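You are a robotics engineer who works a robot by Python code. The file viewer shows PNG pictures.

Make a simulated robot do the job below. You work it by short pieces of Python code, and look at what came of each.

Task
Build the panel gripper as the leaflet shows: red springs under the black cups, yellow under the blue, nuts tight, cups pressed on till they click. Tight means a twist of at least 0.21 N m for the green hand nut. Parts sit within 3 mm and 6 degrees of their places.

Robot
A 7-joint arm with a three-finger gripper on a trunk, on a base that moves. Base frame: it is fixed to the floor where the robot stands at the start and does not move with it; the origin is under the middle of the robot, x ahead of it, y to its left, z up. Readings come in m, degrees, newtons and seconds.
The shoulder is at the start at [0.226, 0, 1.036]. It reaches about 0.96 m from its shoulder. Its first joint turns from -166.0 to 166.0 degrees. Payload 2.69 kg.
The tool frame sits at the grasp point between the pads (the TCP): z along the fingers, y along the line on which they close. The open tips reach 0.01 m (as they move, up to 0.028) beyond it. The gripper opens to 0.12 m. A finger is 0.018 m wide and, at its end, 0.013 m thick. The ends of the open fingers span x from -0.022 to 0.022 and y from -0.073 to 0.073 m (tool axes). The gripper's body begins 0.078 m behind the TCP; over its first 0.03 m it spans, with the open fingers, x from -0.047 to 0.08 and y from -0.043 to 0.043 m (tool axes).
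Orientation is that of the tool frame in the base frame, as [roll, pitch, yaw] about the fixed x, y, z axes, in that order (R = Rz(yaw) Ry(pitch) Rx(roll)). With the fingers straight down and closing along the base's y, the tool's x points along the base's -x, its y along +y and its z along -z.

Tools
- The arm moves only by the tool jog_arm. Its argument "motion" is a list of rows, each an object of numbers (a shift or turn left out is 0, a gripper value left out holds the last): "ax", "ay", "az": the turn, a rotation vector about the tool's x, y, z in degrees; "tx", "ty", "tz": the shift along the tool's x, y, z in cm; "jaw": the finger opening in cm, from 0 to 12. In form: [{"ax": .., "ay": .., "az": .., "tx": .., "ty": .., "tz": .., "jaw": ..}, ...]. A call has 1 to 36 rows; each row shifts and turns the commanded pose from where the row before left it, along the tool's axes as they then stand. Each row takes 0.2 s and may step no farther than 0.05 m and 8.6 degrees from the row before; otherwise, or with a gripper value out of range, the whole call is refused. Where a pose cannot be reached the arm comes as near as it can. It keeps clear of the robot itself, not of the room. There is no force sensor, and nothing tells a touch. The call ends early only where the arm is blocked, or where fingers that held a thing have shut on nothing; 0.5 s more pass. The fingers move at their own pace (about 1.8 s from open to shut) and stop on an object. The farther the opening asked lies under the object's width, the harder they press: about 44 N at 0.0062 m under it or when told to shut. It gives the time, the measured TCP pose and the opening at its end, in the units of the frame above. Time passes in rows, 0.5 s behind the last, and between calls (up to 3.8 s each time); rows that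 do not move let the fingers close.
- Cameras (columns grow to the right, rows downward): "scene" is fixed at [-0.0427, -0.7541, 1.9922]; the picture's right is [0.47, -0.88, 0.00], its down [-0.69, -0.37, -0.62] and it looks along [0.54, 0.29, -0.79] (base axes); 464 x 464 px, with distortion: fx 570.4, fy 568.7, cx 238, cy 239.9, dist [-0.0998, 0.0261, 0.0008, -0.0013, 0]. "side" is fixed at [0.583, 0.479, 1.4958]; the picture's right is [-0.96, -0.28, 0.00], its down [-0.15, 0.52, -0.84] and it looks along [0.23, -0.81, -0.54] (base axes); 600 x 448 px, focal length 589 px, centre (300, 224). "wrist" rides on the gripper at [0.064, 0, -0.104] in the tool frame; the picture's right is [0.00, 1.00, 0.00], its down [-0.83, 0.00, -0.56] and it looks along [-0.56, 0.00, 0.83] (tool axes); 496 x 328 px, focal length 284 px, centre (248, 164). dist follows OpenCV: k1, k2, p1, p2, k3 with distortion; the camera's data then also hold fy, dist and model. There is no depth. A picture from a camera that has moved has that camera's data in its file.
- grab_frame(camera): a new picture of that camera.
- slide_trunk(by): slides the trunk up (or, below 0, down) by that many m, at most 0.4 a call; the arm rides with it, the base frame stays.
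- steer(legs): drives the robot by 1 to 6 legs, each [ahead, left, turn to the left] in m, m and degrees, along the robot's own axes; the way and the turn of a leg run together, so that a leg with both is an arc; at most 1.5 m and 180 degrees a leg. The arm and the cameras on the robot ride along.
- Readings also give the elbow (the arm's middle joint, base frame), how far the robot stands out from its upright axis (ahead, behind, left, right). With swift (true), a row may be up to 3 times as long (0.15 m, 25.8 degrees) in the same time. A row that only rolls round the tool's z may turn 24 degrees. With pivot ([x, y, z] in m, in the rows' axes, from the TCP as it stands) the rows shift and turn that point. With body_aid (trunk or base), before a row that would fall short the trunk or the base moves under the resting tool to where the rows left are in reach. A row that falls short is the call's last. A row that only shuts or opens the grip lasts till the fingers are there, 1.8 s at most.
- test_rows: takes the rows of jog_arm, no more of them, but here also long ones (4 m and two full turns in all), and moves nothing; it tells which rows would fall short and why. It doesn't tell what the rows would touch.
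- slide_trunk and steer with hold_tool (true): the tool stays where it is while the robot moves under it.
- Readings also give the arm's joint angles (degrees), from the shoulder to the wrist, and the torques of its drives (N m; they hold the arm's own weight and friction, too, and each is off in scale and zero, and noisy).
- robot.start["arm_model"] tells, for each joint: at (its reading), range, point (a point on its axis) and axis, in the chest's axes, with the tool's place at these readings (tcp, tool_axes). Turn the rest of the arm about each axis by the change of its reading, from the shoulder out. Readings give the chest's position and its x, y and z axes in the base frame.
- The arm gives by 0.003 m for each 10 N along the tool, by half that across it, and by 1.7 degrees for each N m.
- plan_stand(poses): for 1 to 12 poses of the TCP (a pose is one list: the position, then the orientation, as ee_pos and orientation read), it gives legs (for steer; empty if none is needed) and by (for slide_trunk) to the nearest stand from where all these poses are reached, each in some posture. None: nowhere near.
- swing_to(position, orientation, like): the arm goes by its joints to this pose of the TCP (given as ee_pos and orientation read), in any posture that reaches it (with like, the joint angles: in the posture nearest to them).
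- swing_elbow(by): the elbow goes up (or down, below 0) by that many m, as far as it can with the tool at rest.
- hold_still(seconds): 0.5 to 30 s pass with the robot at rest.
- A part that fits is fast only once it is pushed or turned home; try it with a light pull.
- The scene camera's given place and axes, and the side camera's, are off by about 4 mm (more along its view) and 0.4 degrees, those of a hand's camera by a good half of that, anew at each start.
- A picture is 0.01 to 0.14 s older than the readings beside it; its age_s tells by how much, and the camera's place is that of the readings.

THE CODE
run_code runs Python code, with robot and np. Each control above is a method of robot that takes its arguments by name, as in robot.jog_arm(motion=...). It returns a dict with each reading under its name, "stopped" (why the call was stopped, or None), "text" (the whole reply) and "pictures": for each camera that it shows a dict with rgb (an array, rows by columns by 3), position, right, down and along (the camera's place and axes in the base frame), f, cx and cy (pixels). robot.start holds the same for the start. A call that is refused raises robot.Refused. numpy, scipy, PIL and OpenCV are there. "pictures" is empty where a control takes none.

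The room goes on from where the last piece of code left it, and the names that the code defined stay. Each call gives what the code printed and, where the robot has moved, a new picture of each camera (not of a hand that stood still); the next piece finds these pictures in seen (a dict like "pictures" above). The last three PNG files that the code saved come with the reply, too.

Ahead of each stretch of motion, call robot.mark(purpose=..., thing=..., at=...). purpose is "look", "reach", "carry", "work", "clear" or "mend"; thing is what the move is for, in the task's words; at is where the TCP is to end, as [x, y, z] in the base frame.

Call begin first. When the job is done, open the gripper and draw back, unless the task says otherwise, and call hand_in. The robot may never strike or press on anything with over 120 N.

Request:
begin()

```text
The code runs in /workdir/runs/start0.
clock: 0.0
ee_pos: [0.3063, -0.4227, 1.126]
orientation: [-180.0, 0.0, 179.9]
opening: 0.1198
joint angles: [26.3, 113.3, 60.1, 94.5, -118.3, -115.2, -133.5]
joint torques: [1.11, 14.53, -7.96, -3.33, 0.03, -0.23, -0.14]
elbow: [0.5027, -0.1722, 1.1973]
trunk travel left (down, up): [-0.613, 0.0]
robot x, y, heading: [0.0054, 0.0006, -0.1]
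stands out: [0.573, 0.306, 0.306, 0.505]
chest position: [0.1259, 0.0006, 1.0363]
chest axes: [[1.0, 0.0, 0.0], [0.0, 1.0, 0.0], [0.0, 0.0, 1.0]]
at 0 s; pictures: scene, wrist, side
```

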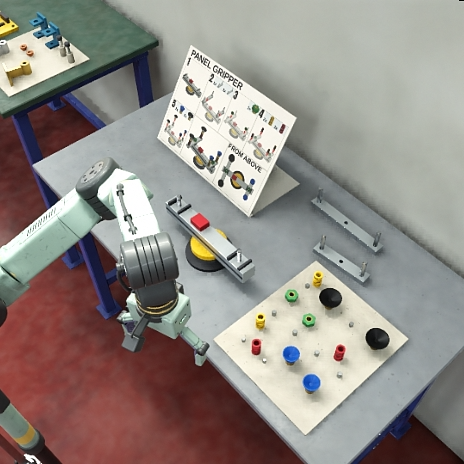

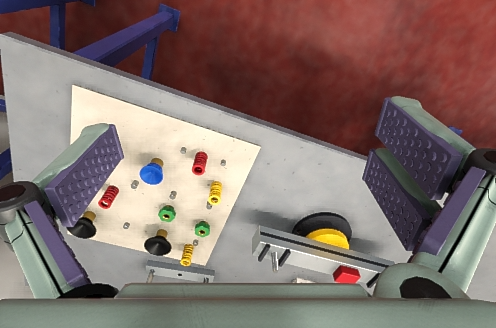

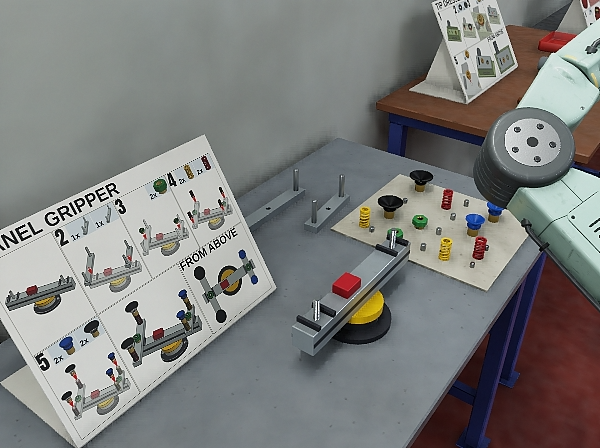

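```python
from PIL import Image
import cv2
print(robot.start.keys())
print(robot.start['arm_model'])
P0=robot.start['pictures']
for k,v in P0.items():
    print(k,{a:b for a,b in v.items() if a!='rgb'})
def crop(p,box,s,name):
    im=Image.fromarray(p['rgb'] if isinstance(p,dict) else p).crop(box)
    im=im.resize((int(im.width*s),int(im.height*s)),Image.LANCZOS); im.save(name)
crop(P0['side'],(0,130,290,448),4,'a.png')
crop(P0['scene'],(150,35,310,225),6,'b.png')
crop(P0['scene'],(150,170,420,440),4,'c.png')
```

```text
dict_keys(['stopped', 'text', 'clock', 'ee_pos', 'orientation', 'opening', 'joint angles', 'joint torques', 'elbow', 'trunk travel left (down, up)', 'robot x, y, heading', 'stands out', 'chest position', 'chest axes', 'pictures', 'arm_model'])
{'at': [26.26, 113.26, 60.11, 94.52, -118.34, -115.16, -133.52], 'range': [[-164.0, 164.0], [-66.0, 124.0], [-147.0, 147.0], [2.0, 147.0], [-164.0, 164.0], [-115.0, 115.0], [-172.0, 172.0]], 'point': [[0.1, 0.0, 0.1], [0.1, 0.0, 0.0], [0.189, -0.0439, 0.0426], [0.3769, -0.1707, 0.1583], [0.3325, -0.2625, 0.2225], [0.1799, -0.4232, 0.3266], [0.1799, -0.4232, 0.2566]], 'axis': [[0.0, 0.0, -1.0], [-0.4424, -0.8968, 0.0], [0.8239, -0.4064, 0.3949], [0.0866, -0.5984, -0.7965], [-0.6233, -0.6563, 0.4253], [-0.7251, 0.6886, 0.0], [0.0, -0.0001, -1.0]], 'slides': [False, False, False, False, False, False, False], 'tcp': [0.1799, -0.4232, 0.0912], 'tool_axes': [[-1.0, -0.0001, 0.0], [-0.0001, 1.0, -0.0001], [0.0, -0.0001, -1.0]]}
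scene {'position': array([-0.0427, -0.7541,  1.9922]), 'right': array([ 0.4737, -0.8807,  0.    ]), 'down': array([-0.6944, -0.3735, -0.6151]), 'along': array([ 0.5418,  0.2914, -0.7884]), 'f': 570.4, 'cx': 238.0, 'cy': 239.9, 'fy': 568.7, 'dist': array([-0.0998,  0.0261,  0.0008, -0.0013,  0.    ]), 'model': 'radial', 'age_s': 0.084}
wrist {'position': array([ 0.2397, -0.4232,  1.231 ]), 'right': array([-5.3e-03,  1.0e+00,  7.0e-04]), 'down': array([0.8313, 0.004 , 0.5557]), 'along': array([ 0.5557,  0.0035, -0.8313]), 'f': 284.2, 'cx': 248.0, 'cy': 164.0, 'age_s': 0.095}
side {'position': array([0.583 , 0.479 , 1.4958]), 'right': array([-0.9609, -0.2767,  0.    ]), 'down': array([-0.1506,  0.5229, -0.839 ]), 'along': array([ 0.2322, -0.8062, -0.5442]), 'f': 588.9, 'cx': 300.0, 'cy': 224.0, 'age_s': 0.093}
at 0 s; pictures: a.png, b.png, c.png
```

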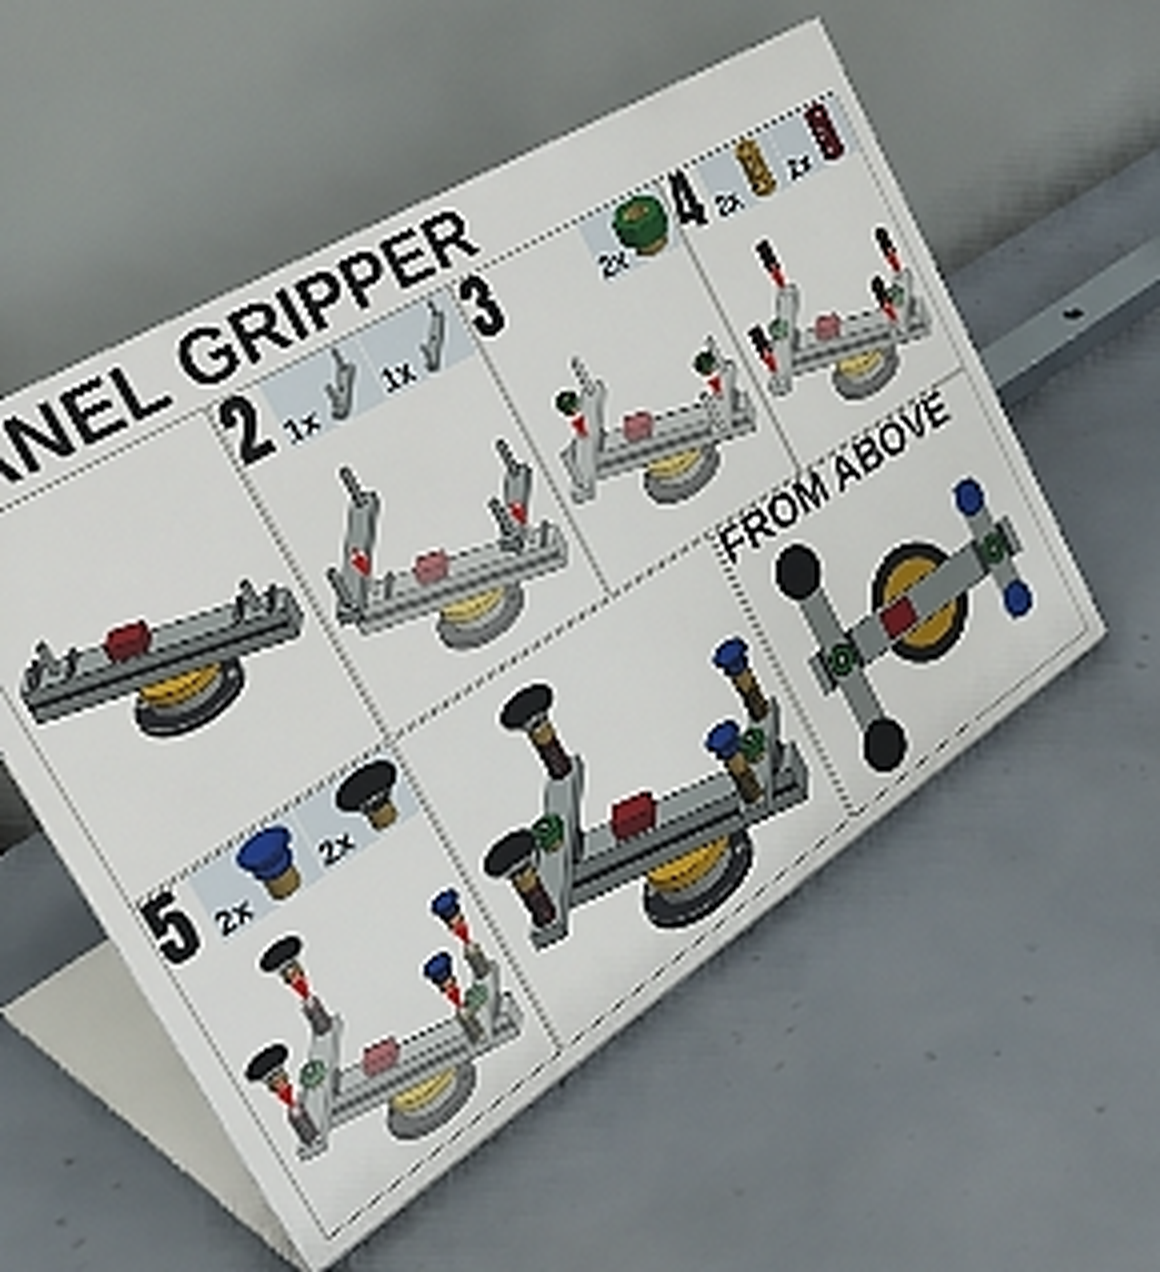

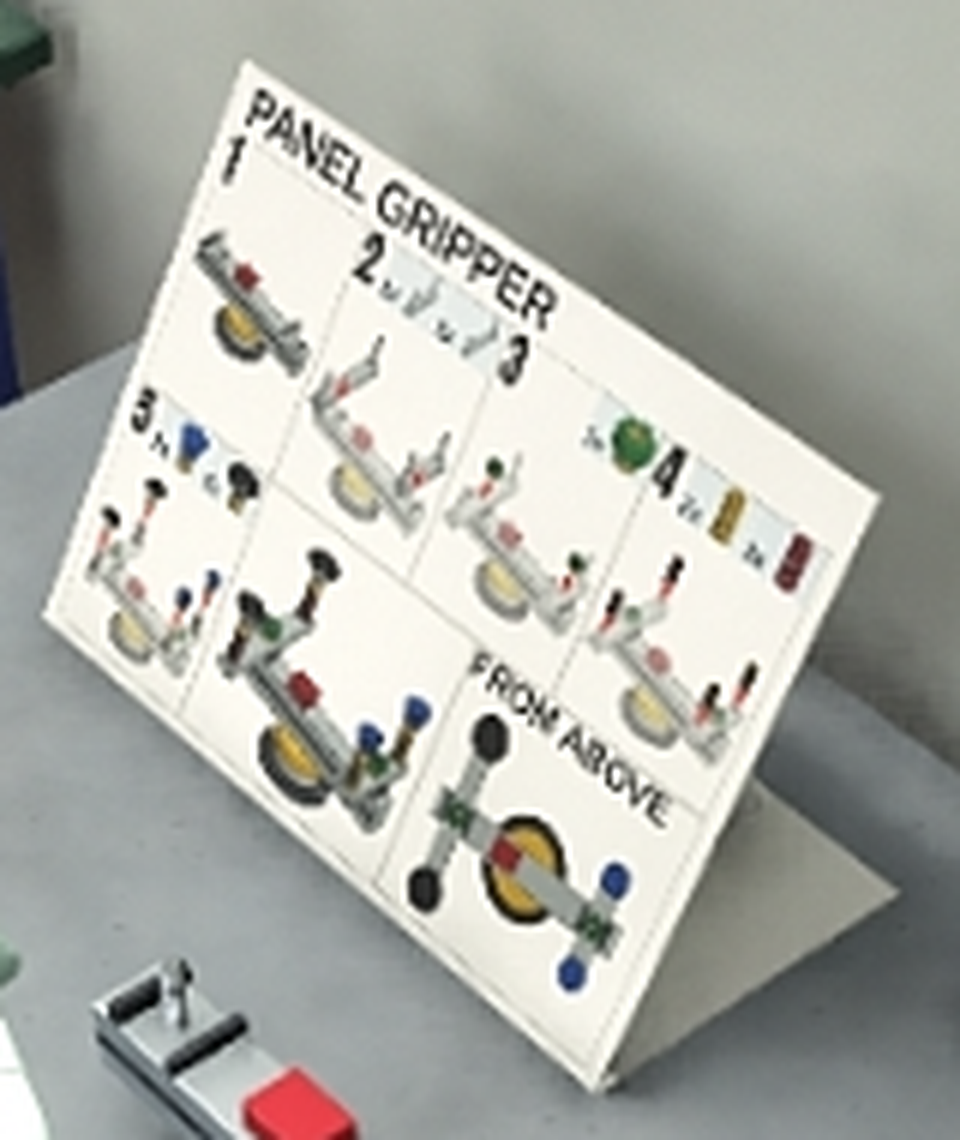

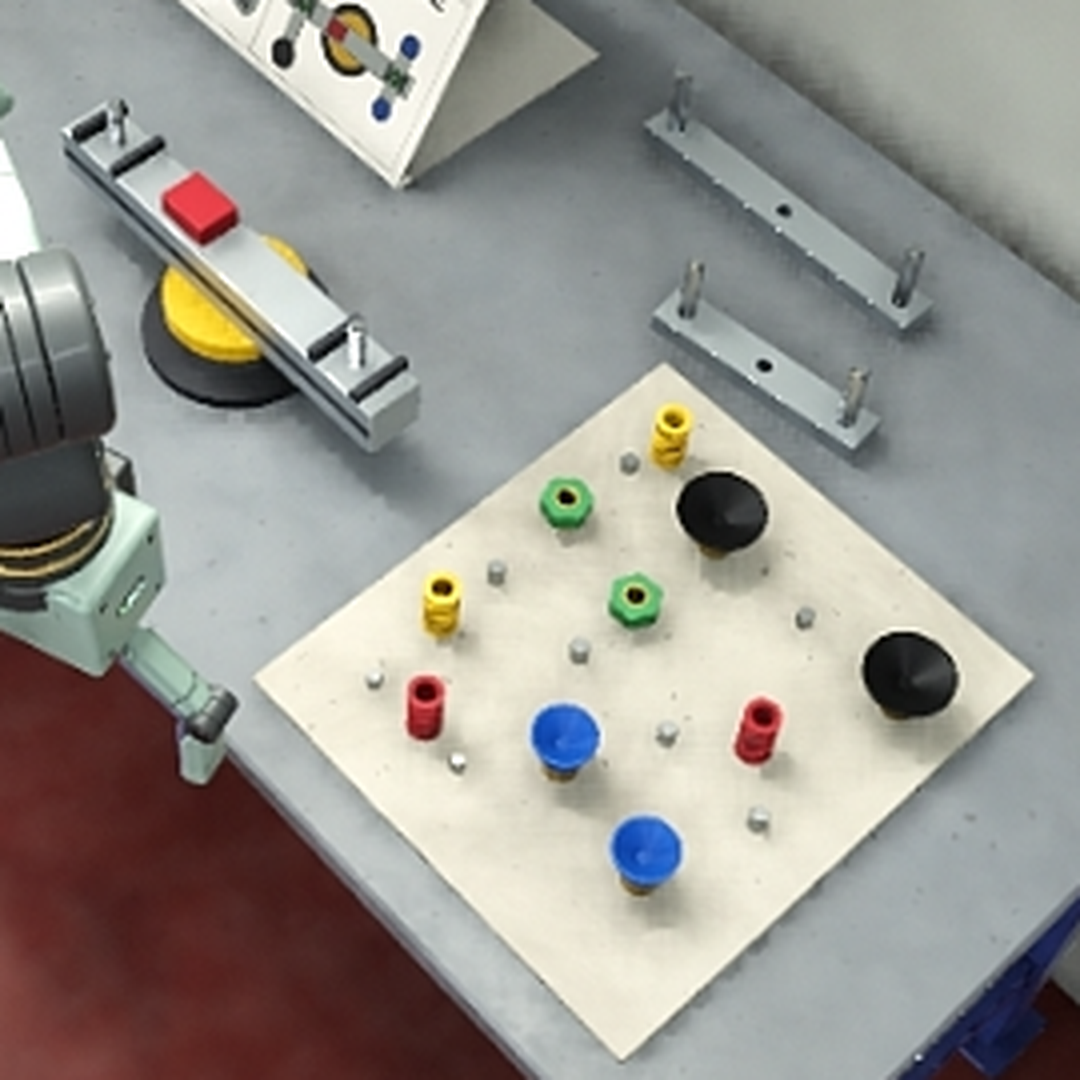

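```python
def grab(cam,n=6):
    ps=[robot.grab_frame(camera=cam)['pictures'][cam] for i in range(n)]
    p=dict(ps[-1]); p['rgb']=np.mean([q['rgb'].astype(float) for q in ps],0).round().astype(np.uint8)
    return p
S0=grab('scene');D0=grab('side');W0=grab('wrist')
print({a:b for a,b in W0.items() if a!='rgb'})
from PIL import ImageDraw
def gcrop(p,box,s,name,step=10,pts=None):
    im=Image.fromarray(p['rgb'] if isinstance(p,dict) else p).crop(box)
    im=im.resize((int(im.width*s),int(im.height*s)),Image.BICUBIC)
    d=ImageDraw.Draw(im)
    for u in range((box[0]//step+1)*step,box[2],step):
        x=(u-box[0]+0.5)*s; d.line([(x,0),(x,8)],fill=(255,0,255)); d.text((x+2,8),str(u),fill=(255,0,255))
        for v in range((box[1]//step+1)*step,box[3],step):
            y=(v-box[1]+0.5)*s; d.ellipse([x-1,y-1,x+1,y+1],fill=(255,0,255))
    for v in range((box[1]//step+1)*step,box[3],step):
        y=(v-box[1]+0.5)*s; d.line([(0,y),(8,y)],fill=(255,0,255)); d.text((10,y-4),str(v),fill=(255,0,255))
    if pts is not None:
        for q in pts:
            x=(q[0]-box[0]+0.5)*s;y=(q[1]-box[1]+0.5)*s
            d.ellipse([x-1.5,y-1.5,x+1.5,y+1.5],fill=(0,255,255))
    im.save(name)
gcrop(D0,(320,150,530,300),6,'a.png')
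gcrop(D0,(280,215,430,365),8,'b.png')
gcrop(W0,(55,125,265,295),6,'c.png')
```

```text
{'position': array([ 0.2397, -0.4232,  1.231 ]), 'right': array([-5.3e-03,  1.0e+00,  7.0e-04]), 'down': array([0.8313, 0.004 , 0.5557]), 'along': array([ 0.5557,  0.0035, -0.8313]), 'f': 284.2, 'cx': 248.0, 'cy': 164.0, 'age_s': 0.095}
at 0 s; pictures: a.png, b.png, c.png
```

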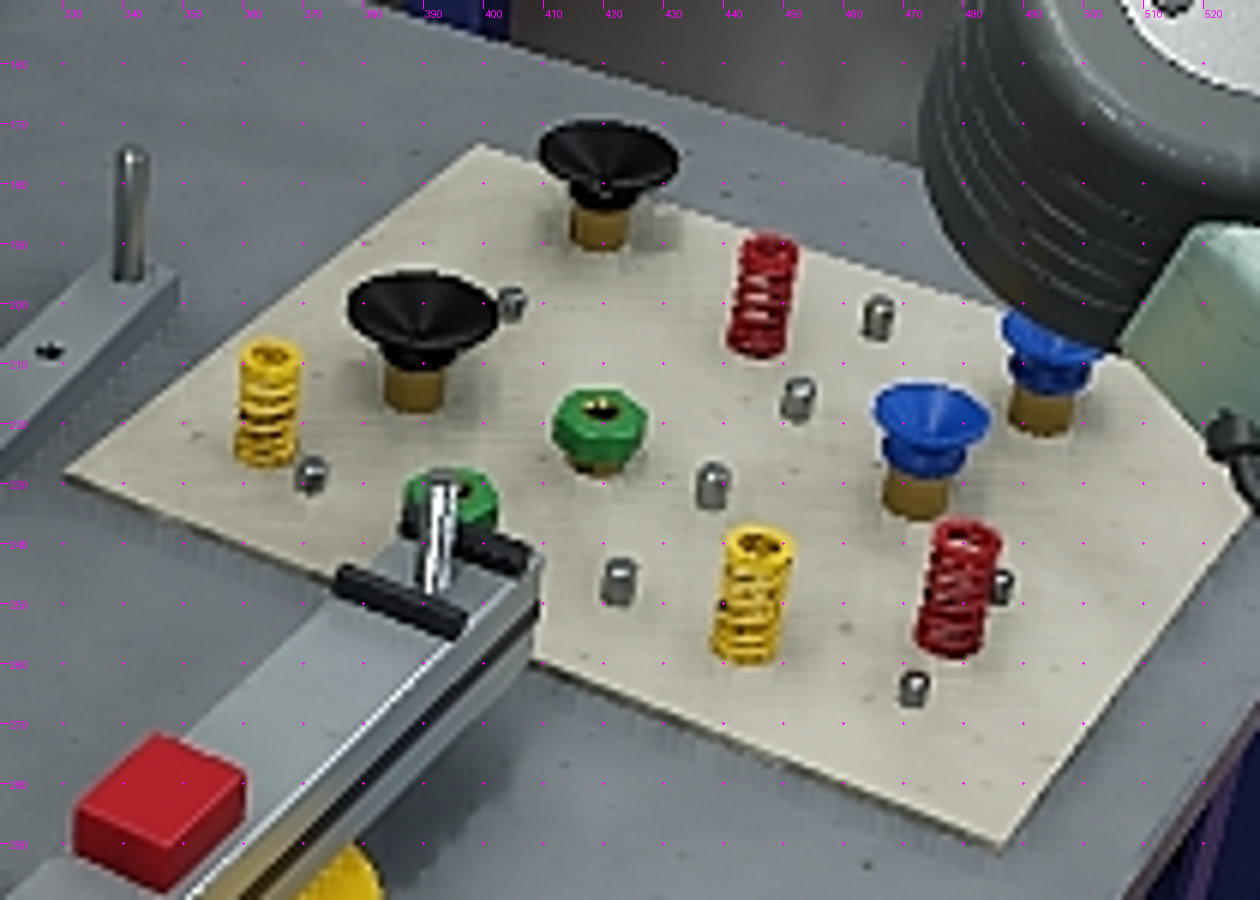

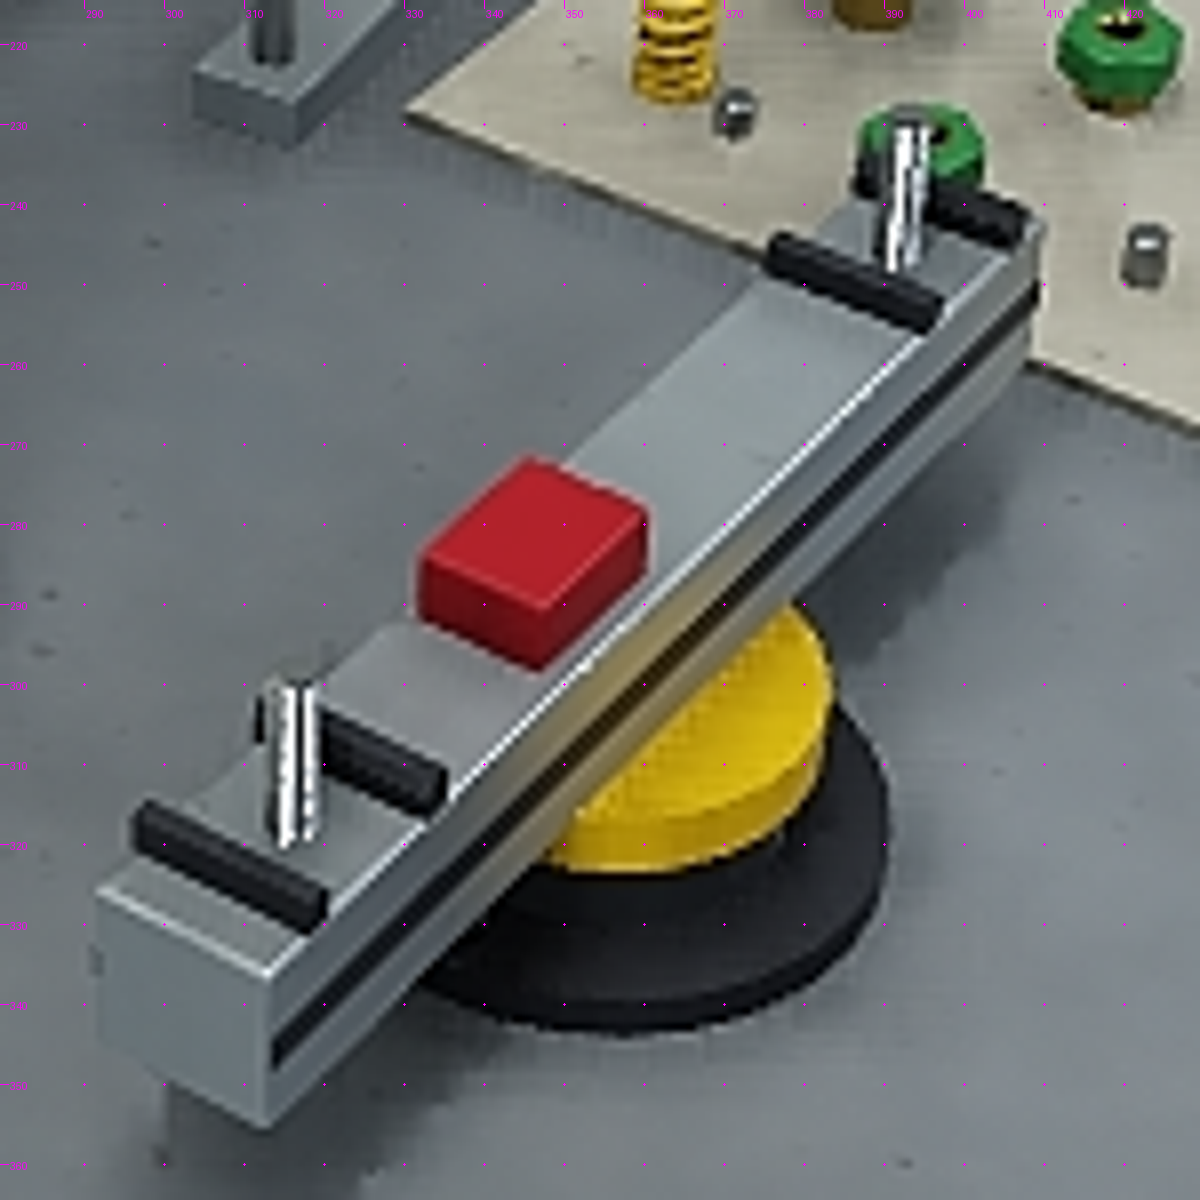

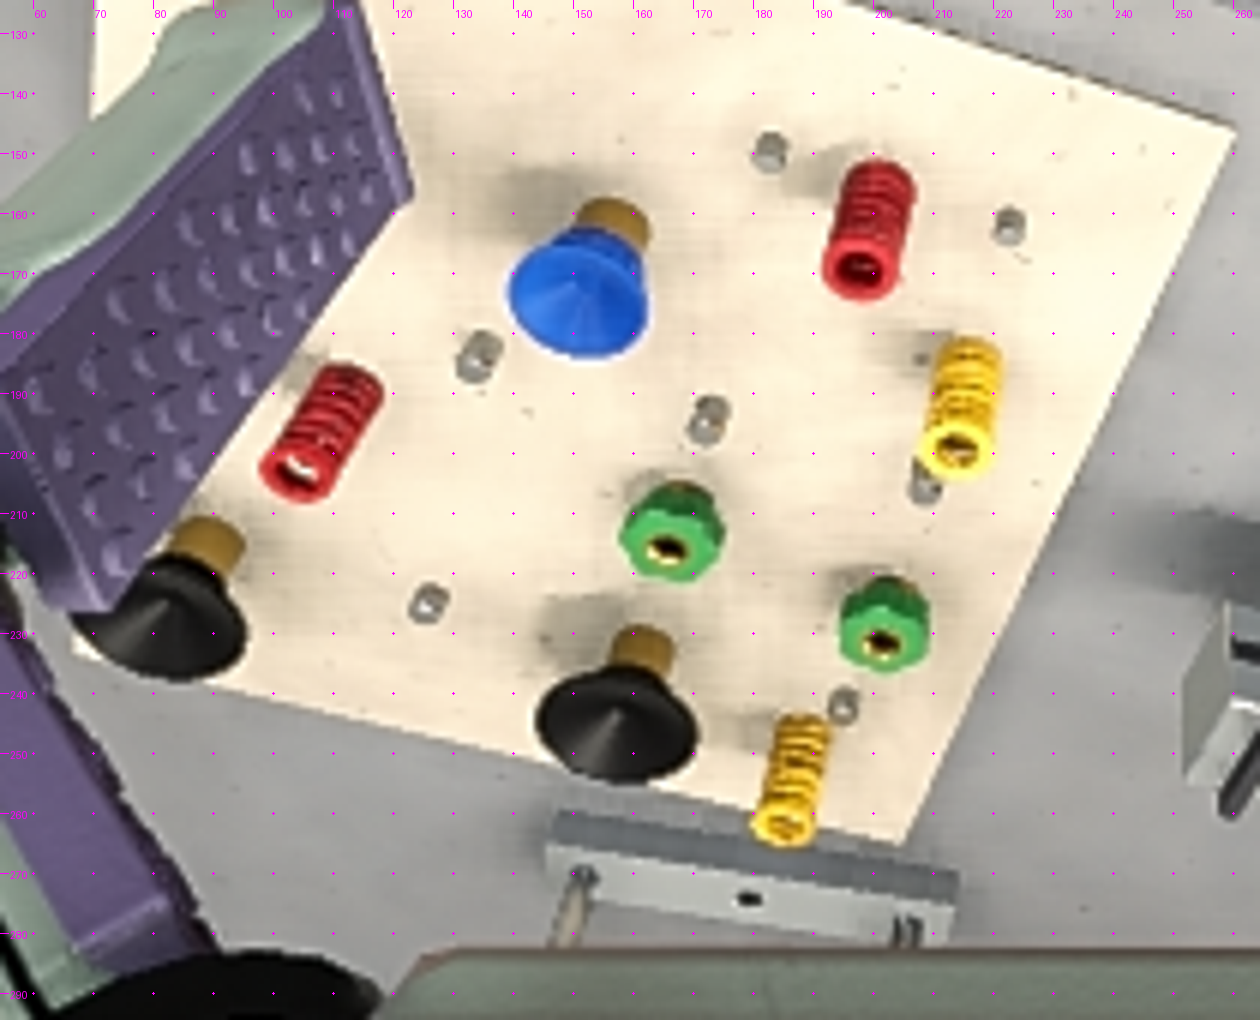

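```python
gcrop(S0,(205,250,415,440),6,'a.png')
gcrop(S0,(155,180,395,295),6,'b.png')
gcrop(D0,(235,160,365,245),10,'c.png')
```

```text
at 0 s; pictures: a.png, b.png, c.png
```

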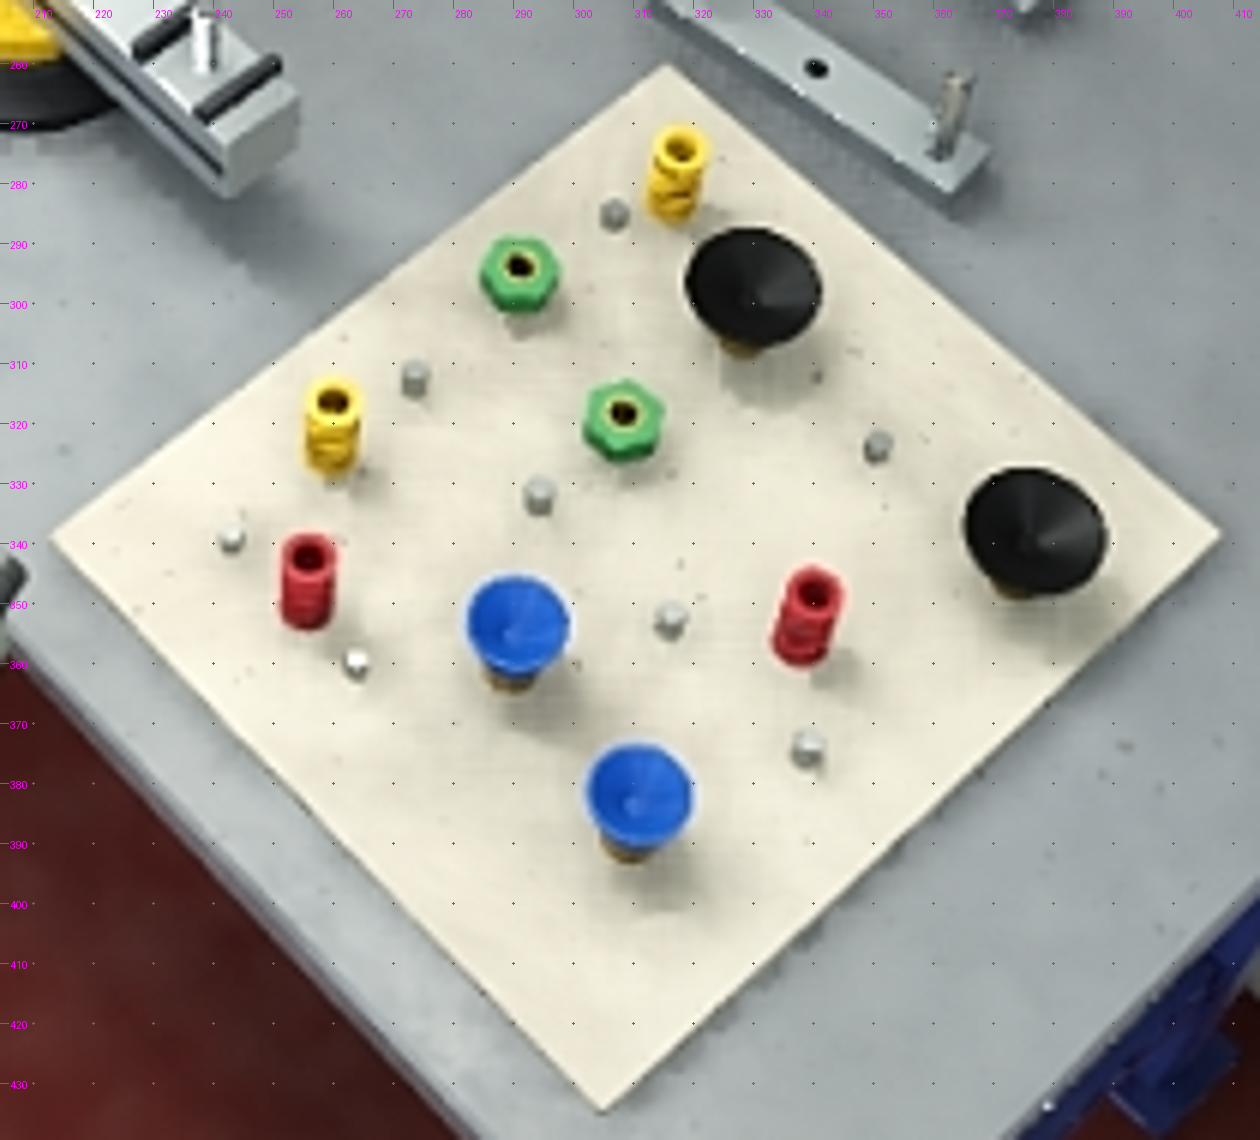

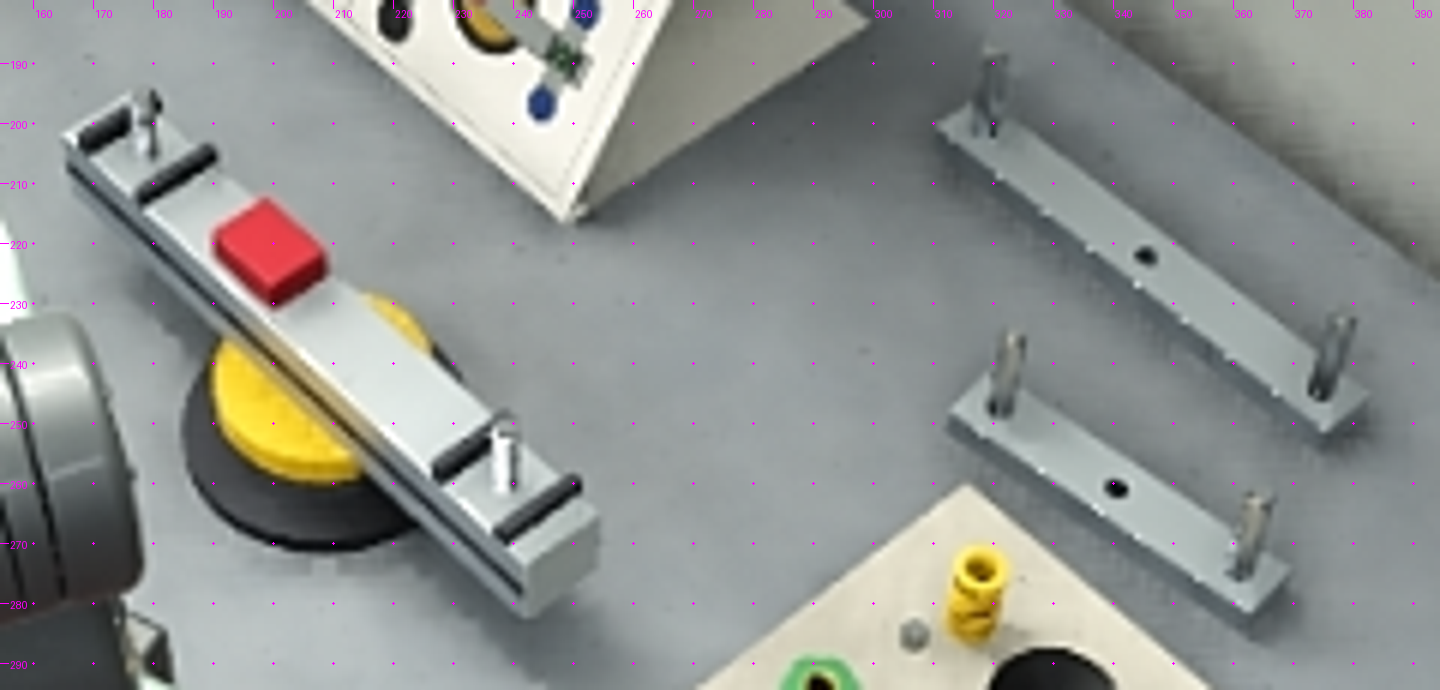

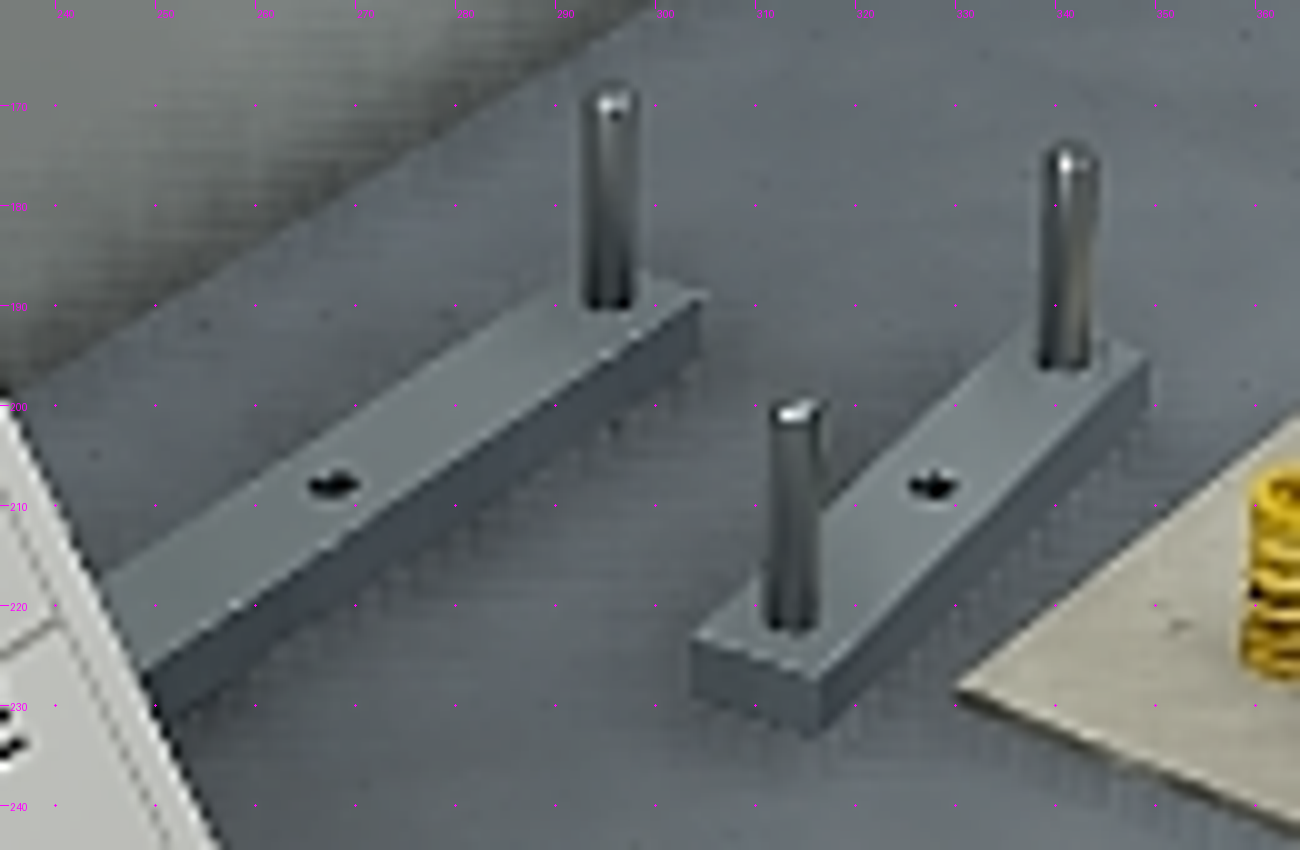

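```python
gcrop(W0,(240,200,400,300),8,'a.png')
gcrop(W0,(0,0,496,328),2.6,'b.png',step=20)
gcrop(S0,(160,188,262,290),12,'c.png')
```

```text
at 0 s; pictures: a.png, b.png, c.png
```

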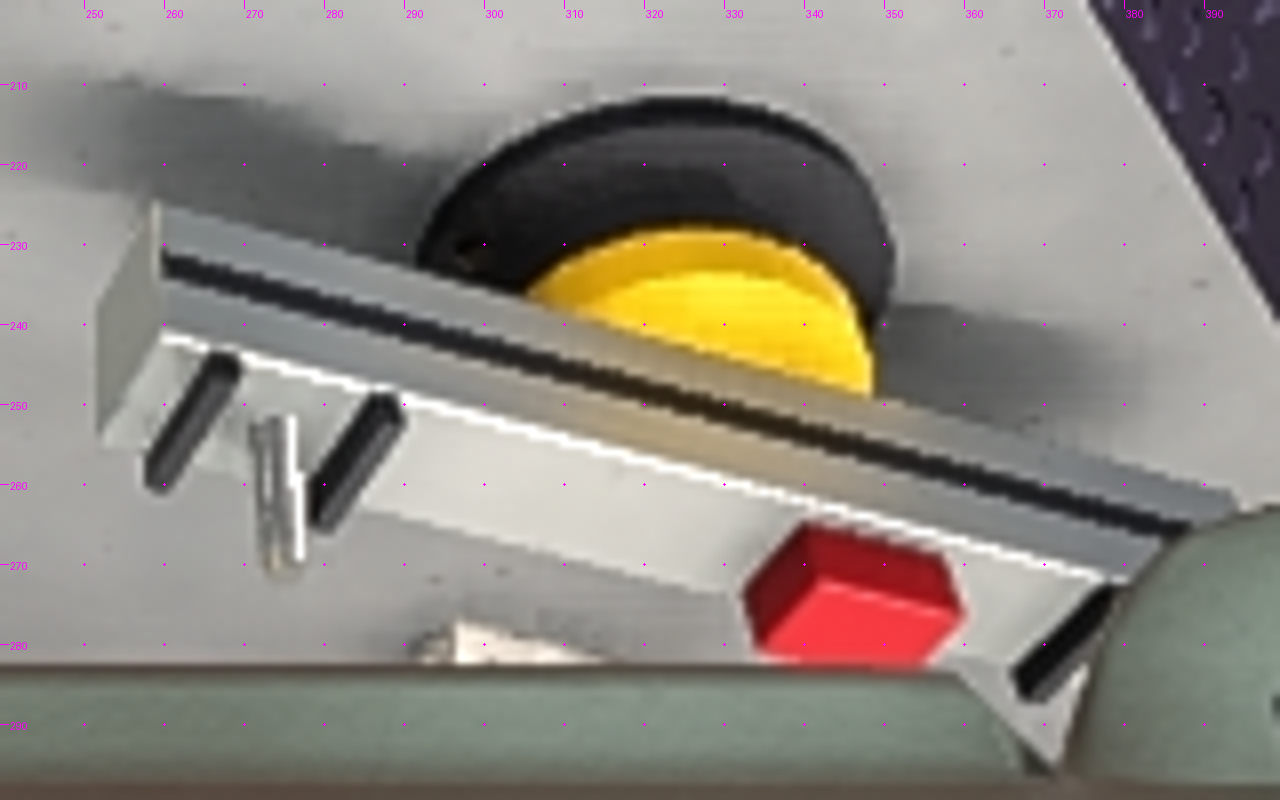

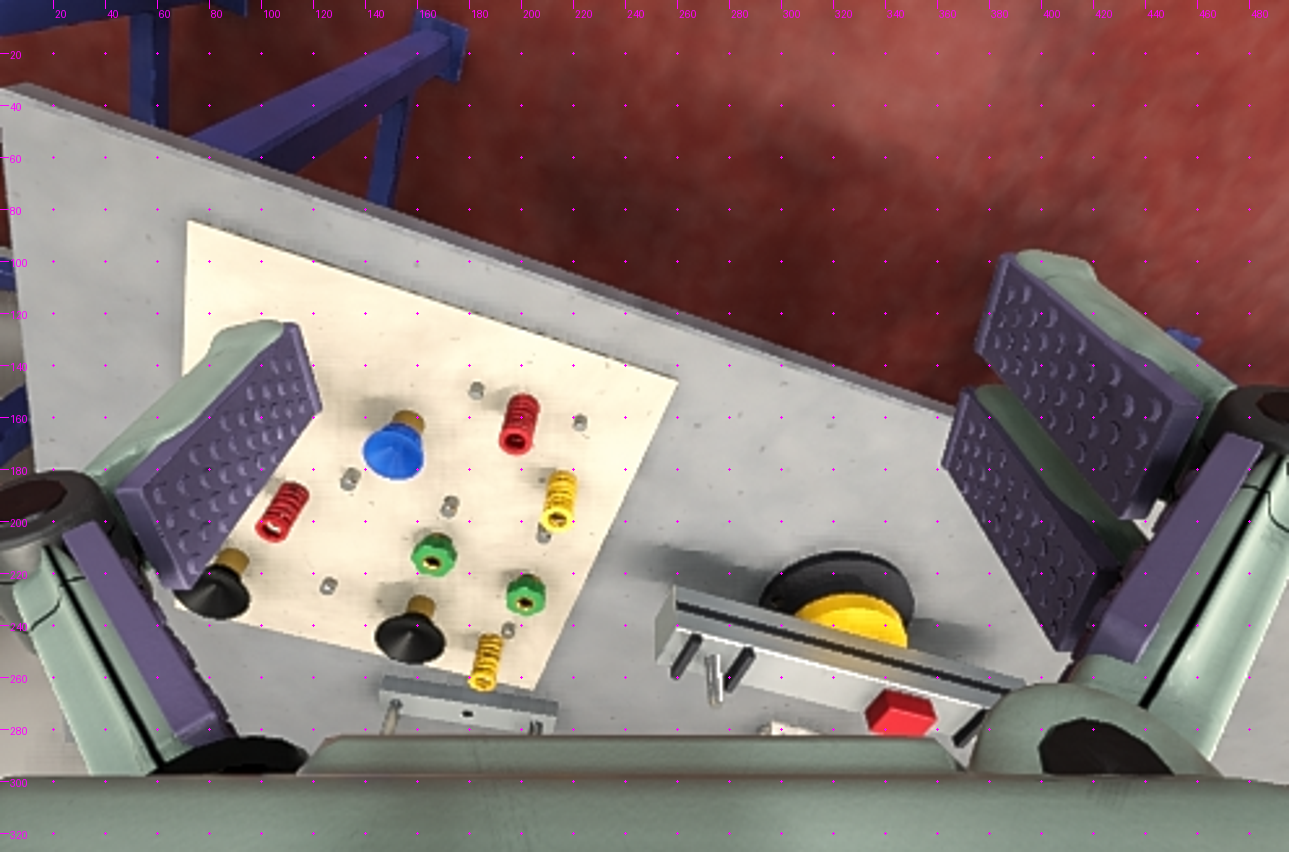

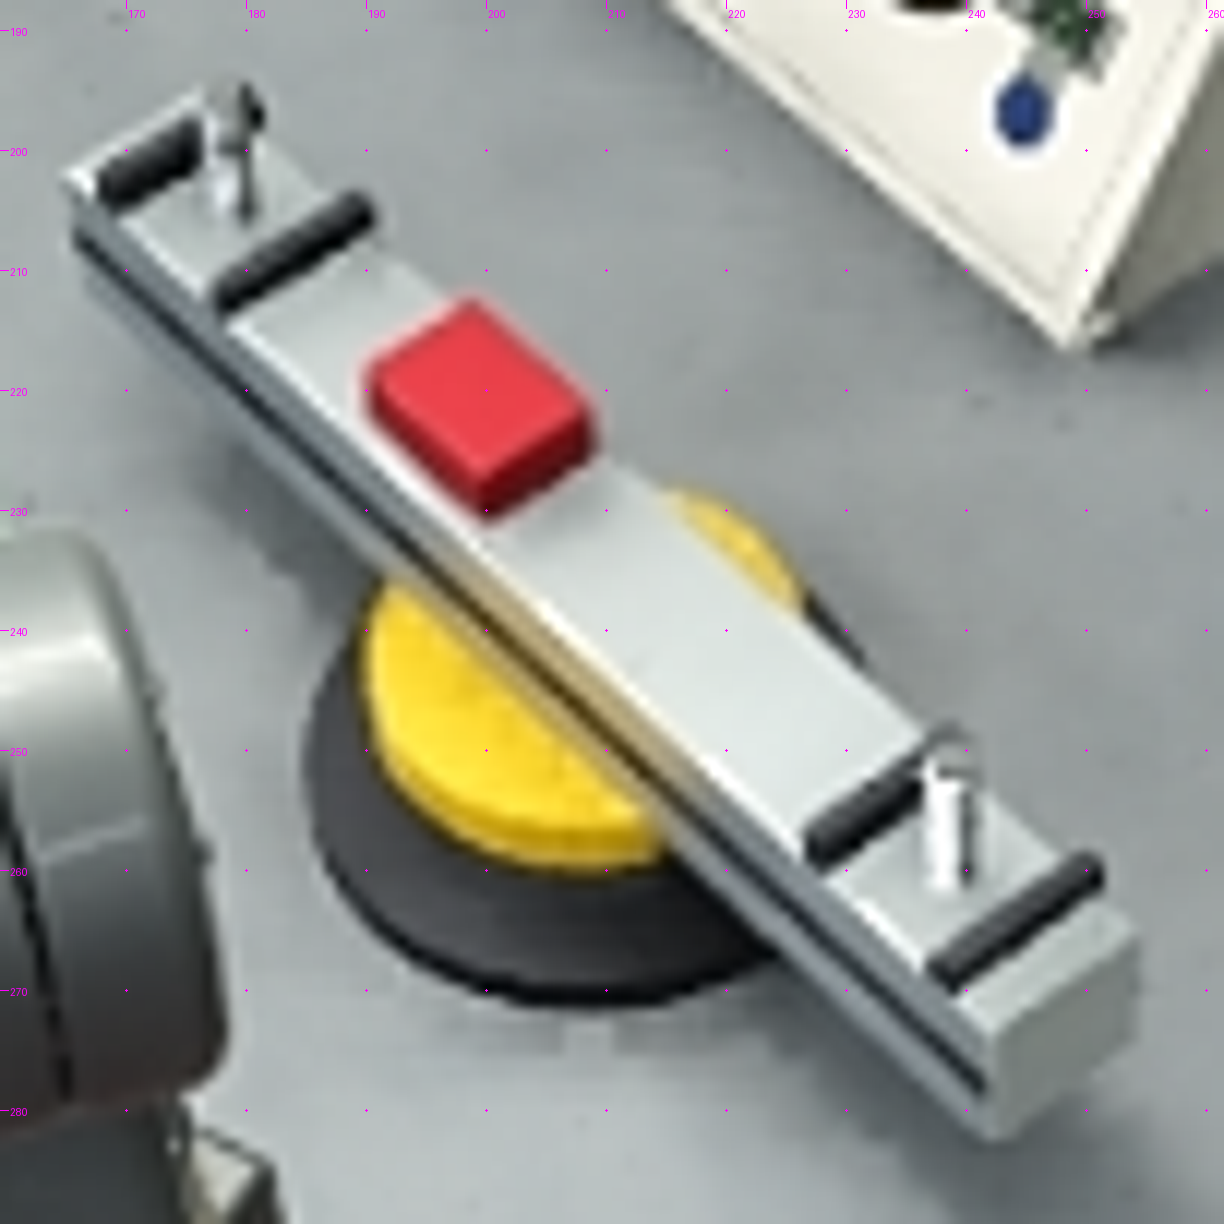

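```python
from scipy.spatial.transform import Rotation as Rot
from scipy.optimize import least_squares
np.set_printoptions(precision=4,suppress=True,linewidth=160)
def camR(p):
    M=np.stack([p['right'],p['down'],p['along']],1); U,_,Vt=np.linalg.svd(M); return U@Vt
def cam_corr(p,c):
    R=camR(p); return np.array(p['position'])+R@c[:3], R@Rot.from_rotvec(c[3:6]).as_matrix()
def proj(p,X,c=np.zeros(6)):
    o,R=cam_corr(p,c); q=(np.asarray(X)-o)@R
    x=q[...,0]/q[...,2];y=q[...,1]/q[...,2]
    if 'dist' in p:
        k1,k2,p1,p2,k3=p['dist'];r2=x*x+y*y;g=1+k1*r2+k2*r2**2+k3*r2**3
        x,y=x*g+2*p1*x*y+p2*(r2+2*x*x), y*g+p1*(r2+2*y*y)+2*p2*x*y
    return np.stack([p['f']*x+p['cx'],p.get('fy',p['f'])*y+p['cy']],-1)
def ray(p,uv,c=np.zeros(6)):
    o,R=cam_corr(p,c)
    K=np.array([[p['f'],0,p['cx']],[0,p.get('fy',p['f']),p['cy']],[0,0,1.]])
    xy=cv2.undistortPoints(np.array([[uv]],float),K,np.array(p.get('dist',np.zeros(5)),float))[0,0]
    d=R@np.array([xy[0],xy[1],1]);return o,d/np.linalg.norm(d)
def onz(p,uv,z,c=np.zeros(6)):
    o,d=ray(p,uv,c);return o+d*(z-o[2])/d[2]
PICS={'S0':('scene',S0),'D0':('side',D0),'W0':('wrist',W0)}
OBS=[]
def add(pic,org,s,d,sig=0.5):
    for k,v in d.items(): OBS.append((pic,k,np.array(org)+np.array(v)/s,sig))
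add('S0',(205,250),6,dict(m1=(667,62),m2=(49,538),m3=(1224,534),m4=(603,1114),y1=(681,149),y2=(334,401),r1=(309,556),r2=(814,592),n1=(519,266),n2=(623,413),k1=(753,287),k2=(1035,531),b1=(518,623),b2=(639,795),sh=(816,68)))
add('D0',(320,150),6,dict(m1=(64,472),m2=(1001,845),m3=(482,143),y1=(270,355),y2=(760,543),r1=(966,535),r2=(770,248),n2=(601,406),k1=(423,310),k2=(608,156),b1=(931,415),sh=(50,351)))
add('W0',(55,125),6,dict(m2=(1237,129),m1=(903,845),y1=(784,823),y2=(956,451),r1=(859,270),r2=(297,473),n1=(882,642),n2=(667,548),k1=(616,727),b1=(577,301),sh=(749,899)))
add('W0',(0,0),2.6,dict(m4=(188,220)))
add('S0',(160,188),12,dict(c_nm=(992,1032),c_fm=(1139,935),c_np=(64,178),rb_fp=(472,296),rb_fm=(594,402),rb_nm=(487,480),rb_np=(364,372),sB=(946,745),sA=(235,105)))
add('D0',(280,215),8,dict(c_np=(268,975),c_nm=(1043,225),rb_fp=(419,557),rb_np=(541,608),rb_nm=(649,508),rb_fm=(531,456),sA=(292,688),sB=(908,116)))
add('W0',(240,200),8,dict(c_nm=(162,337),c_fm=(102,443),sB=(284,568),rb_nm=(820,577),rb_np=(964,610)))
add('S0',(155,180),6,dict(lh=(1146,256),lpm=(1343,320),spm=(1257,499),spp=(1012,338),l_nm=(1324,432),s_nm=(1249,615),s_np=(949,410)))
add('D0',(235,160),10,dict(lh=(333,485),lpm=(612,96),spm=(1071,154),spp=(797,406),l_nm=(706,295),s_nm=(1149,356),s_np=(815,678)))
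def bundle(verbose=True):
    names=sorted({o[1] for o in OBS if sum(1 for q in OBS if q[1]==o[1])>1})
    X0=[]
    for n in names:
        A=np.zeros((3,3));b=np.zeros(3)
        for pic,k,uv,sg in OBS:
            if k==n:
                o,d=ray(PICS[pic][1],uv);M=np.eye(3)-np.outer(d,d);A+=M;b+=M@o
        X0.append(np.linalg.solve(A,b))
    cams=['scene','side','wrist']
    wp=[k for k in PICS if PICS[k][0]=='wrist']
    sig=np.r_[[.004,.004,.007],[np.radians(.4)]*3,[.004,.004,.007],[np.radians(.4)]*3,[.0022,.0022,.004],[np.radians(.25)]*3, ([.0004]*3+[np.radians(.07)]*3)*len(wp)]
    nc=len(sig)
    def unpack(x):
        c=x[:nc]*sig
        C={k:c[6*i:6*i+6] for i,k in enumerate(cams)}
        for i,k in enumerate(wp): C[k]=C['wrist']+c[18+6*i:24+6*i]
        return C,dict(zip(names,x[nc:].reshape(-1,3)))
    def res(x):
        C,X=unpack(x)
        r=[x[:nc]]
        for pic in PICS:
            oo=[o for o in OBS if o[0]==pic and o[1] in X]
            if not oo: continue
            e=(proj(PICS[pic][1],np.array([X[o[1]] for o in oo]),C.get(pic,C[PICS[pic][0]]))-np.array([o[2] for o in oo]))/np.array([o[3] for o in oo])[:,None]
            r.append(e.ravel())
        return np.concatenate(r)
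    s=least_squares(res,np.r_[np.zeros(nc),np.ravel(X0)],x_scale=np.r_[np.ones(nc),np.ones(3*len(names))*.001],loss='soft_l1',f_scale=2)
    C,X=unpack(s.x)
    cov=np.linalg.inv(s.jac.T@s.jac);sd=np.sqrt(np.diag(cov))
    if verbose:
        for i,k in enumerate(cams): print(k,C[k][:3]*1000,np.degrees(C[k][3:]),'sd',(sd[6*i:6*i+3]*sig[6*i:6*i+3]*1000).round(1))
        for i,n in enumerate(names):
            print(n,X[n],(sd[nc+3*i:nc+3*i+3]*1000).round(1),[(o[0],round(float(np.linalg.norm(proj(PICS[o[0]][1],X[n],C.get(o[0],C[PICS[o[0]][0]]))-o[2])),1)) for o in OBS if o[1]==n])
    return C,X
C,X=bundle()
```

```text
scene [-0.4181 -0.2843  3.9021] [ 0.1033 -0.1621  0.0858] sd [3.5 3.5 5.6]
side [ 0.7182  1.8009 -4.5308] [-0.132   0.143  -0.1027] sd [3.6 3.4 5.5]
wrist [-0.8277  0.4052 -0.9218] [-0.0864 -0.0689  0.0863] sd [2.1 2.  3.5]
b1 [ 0.5153 -0.582   0.8542] [3.7 3.2 5. ] [('S0', 0.0), ('D0', 0.2), ('W0', 0.2)]
c_fm [ 0.6617 -0.4146  0.8978] [4.9 3.  5.3] [('S0', 0.6), ('W0', 0.5)]
c_nm [ 0.6282 -0.4008  0.8953] [3.7 2.9 4.4] [('S0', 0.0), ('D0', 0.7), ('W0', 0.7)]
c_np [ 0.732  -0.1211  0.8961] [3.9 3.4 4.5] [('S0', 0.6), ('D0', 0.3)]
k1 [ 0.6903 -0.6017  0.8542] [4.4 3.5 5.1] [('S0', 0.1), ('D0', 0.1), ('W0', 0.1)]
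k2 [ 0.6403 -0.7371  0.8535] [4.5 3.9 5.5] [('S0', 0.1), ('D0', 0.1)]
l_nm [ 0.8901 -0.6471  0.8273] [5.5 4.  5.7] [('S0', 0.1), ('D0', 0.1)]
lh [ 0.9451 -0.5435  0.8279] [5.6 3.8 5.5] [('S0', 0.1), ('D0', 0.1)]
lpm [ 0.9094 -0.6389  0.8792] [5.5 3.9 5.3] [('S0', 0.3), ('D0', 0.2)]
m1 [ 0.8006 -0.5203  0.8175] [4.8 3.5 5.3] [('S0', 0.2), ('D0', 0.3), ('W0', 0.2)]
m2 [ 0.4822 -0.4014  0.8169] [3.5 2.9 4.8] [('S0', 0.4), ('D0', 0.2), ('W0', 0.3)]
m3 [ 0.6944 -0.8025  0.8176] [4.9 4.4 6. ] [('S0', 0.3), ('D0', 0.3)]
m4 [ 0.3768 -0.6832  0.8173] [3.4 3.6 5.4] [('S0', 0.2), ('W0', 0.2)]
n1 [ 0.6647 -0.5134  0.8401] [4.8 3.2 5.7] [('S0', 0.0), ('W0', 0.0)]
n2 [ 0.6231 -0.5778  0.8399] [4.1 3.3 5.1] [('S0', 0.2), ('D0', 0.4), ('W0', 0.2)]
r1 [ 0.5019 -0.503   0.8588] [3.5 2.9 4.8] [('S0', 0.1), ('D0', 0.3), ('W0', 0.1)]
r2 [ 0.5754 -0.6737  0.8581] [4.  3.6 5.2] [('S0', 0.2), ('D0', 0.1), ('W0', 0.2)]
rb_fm [ 0.7154 -0.2612  0.9142] [3.8 3.2 4.3] [('S0', 0.4), ('D0', 0.3)]
rb_fp [ 0.7295 -0.2242  0.9136] [3.9 3.2 4.3] [('S0', 0.2), ('D0', 0.1)]
rb_nm [ 0.6889 -0.2515  0.9136] [3.7 3.1 4.2] [('S0', 0.2), ('D0', 0.1), ('W0', 0.3)]
rb_np [ 0.7027 -0.2153  0.913 ] [3.7 3.1 4.2] [('S0', 0.3), ('D0', 0.5), ('W0', 0.4)]
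sA [ 0.7393 -0.1612  0.9297] [3.8 3.3 4.2] [('S0', 0.5), ('D0', 0.3)]
sB [ 0.6578 -0.3754  0.934 ] [3.7 2.9 4.2] [('S0', 1.0), ('D0', 0.1), ('W0', 0.5)]
s_nm [ 0.7876 -0.6518  0.8254] [5.  3.9 5.6] [('S0', 0.2), ('D0', 0.1)]
s_np [ 0.8258 -0.5005  0.827 ] [4.9 3.6 5.3] [('S0', 0.0), ('D0', 0.0)]
sh [ 0.82   -0.5797  0.8282] [5.  3.7 5.4] [('S0', 0.1), ('D0', 0.1), ('W0', 0.1)]
spm [ 0.8045 -0.6395  0.88  ] [4.9 3.8 5.2] [('S0', 0.3), ('D0', 0.3)]
spp [ 0.8351 -0.5198  0.8791] [4.9 3.5 5. ] [('S0', 0.4), ('D0', 0.3)]
y1 [ 0.7356 -0.551   0.8574] [4.5 3.4 5. ] [('S0', 0.1), ('D0', 0.2), ('W0', 0.1)]
y2 [ 0.5651 -0.481   0.8588] [3.7 3.  4.7] [('S0', 0.1), ('D0', 0.1), ('W0', 0.1)]
at 0 s; pictures: none, as the robot has not moved
```

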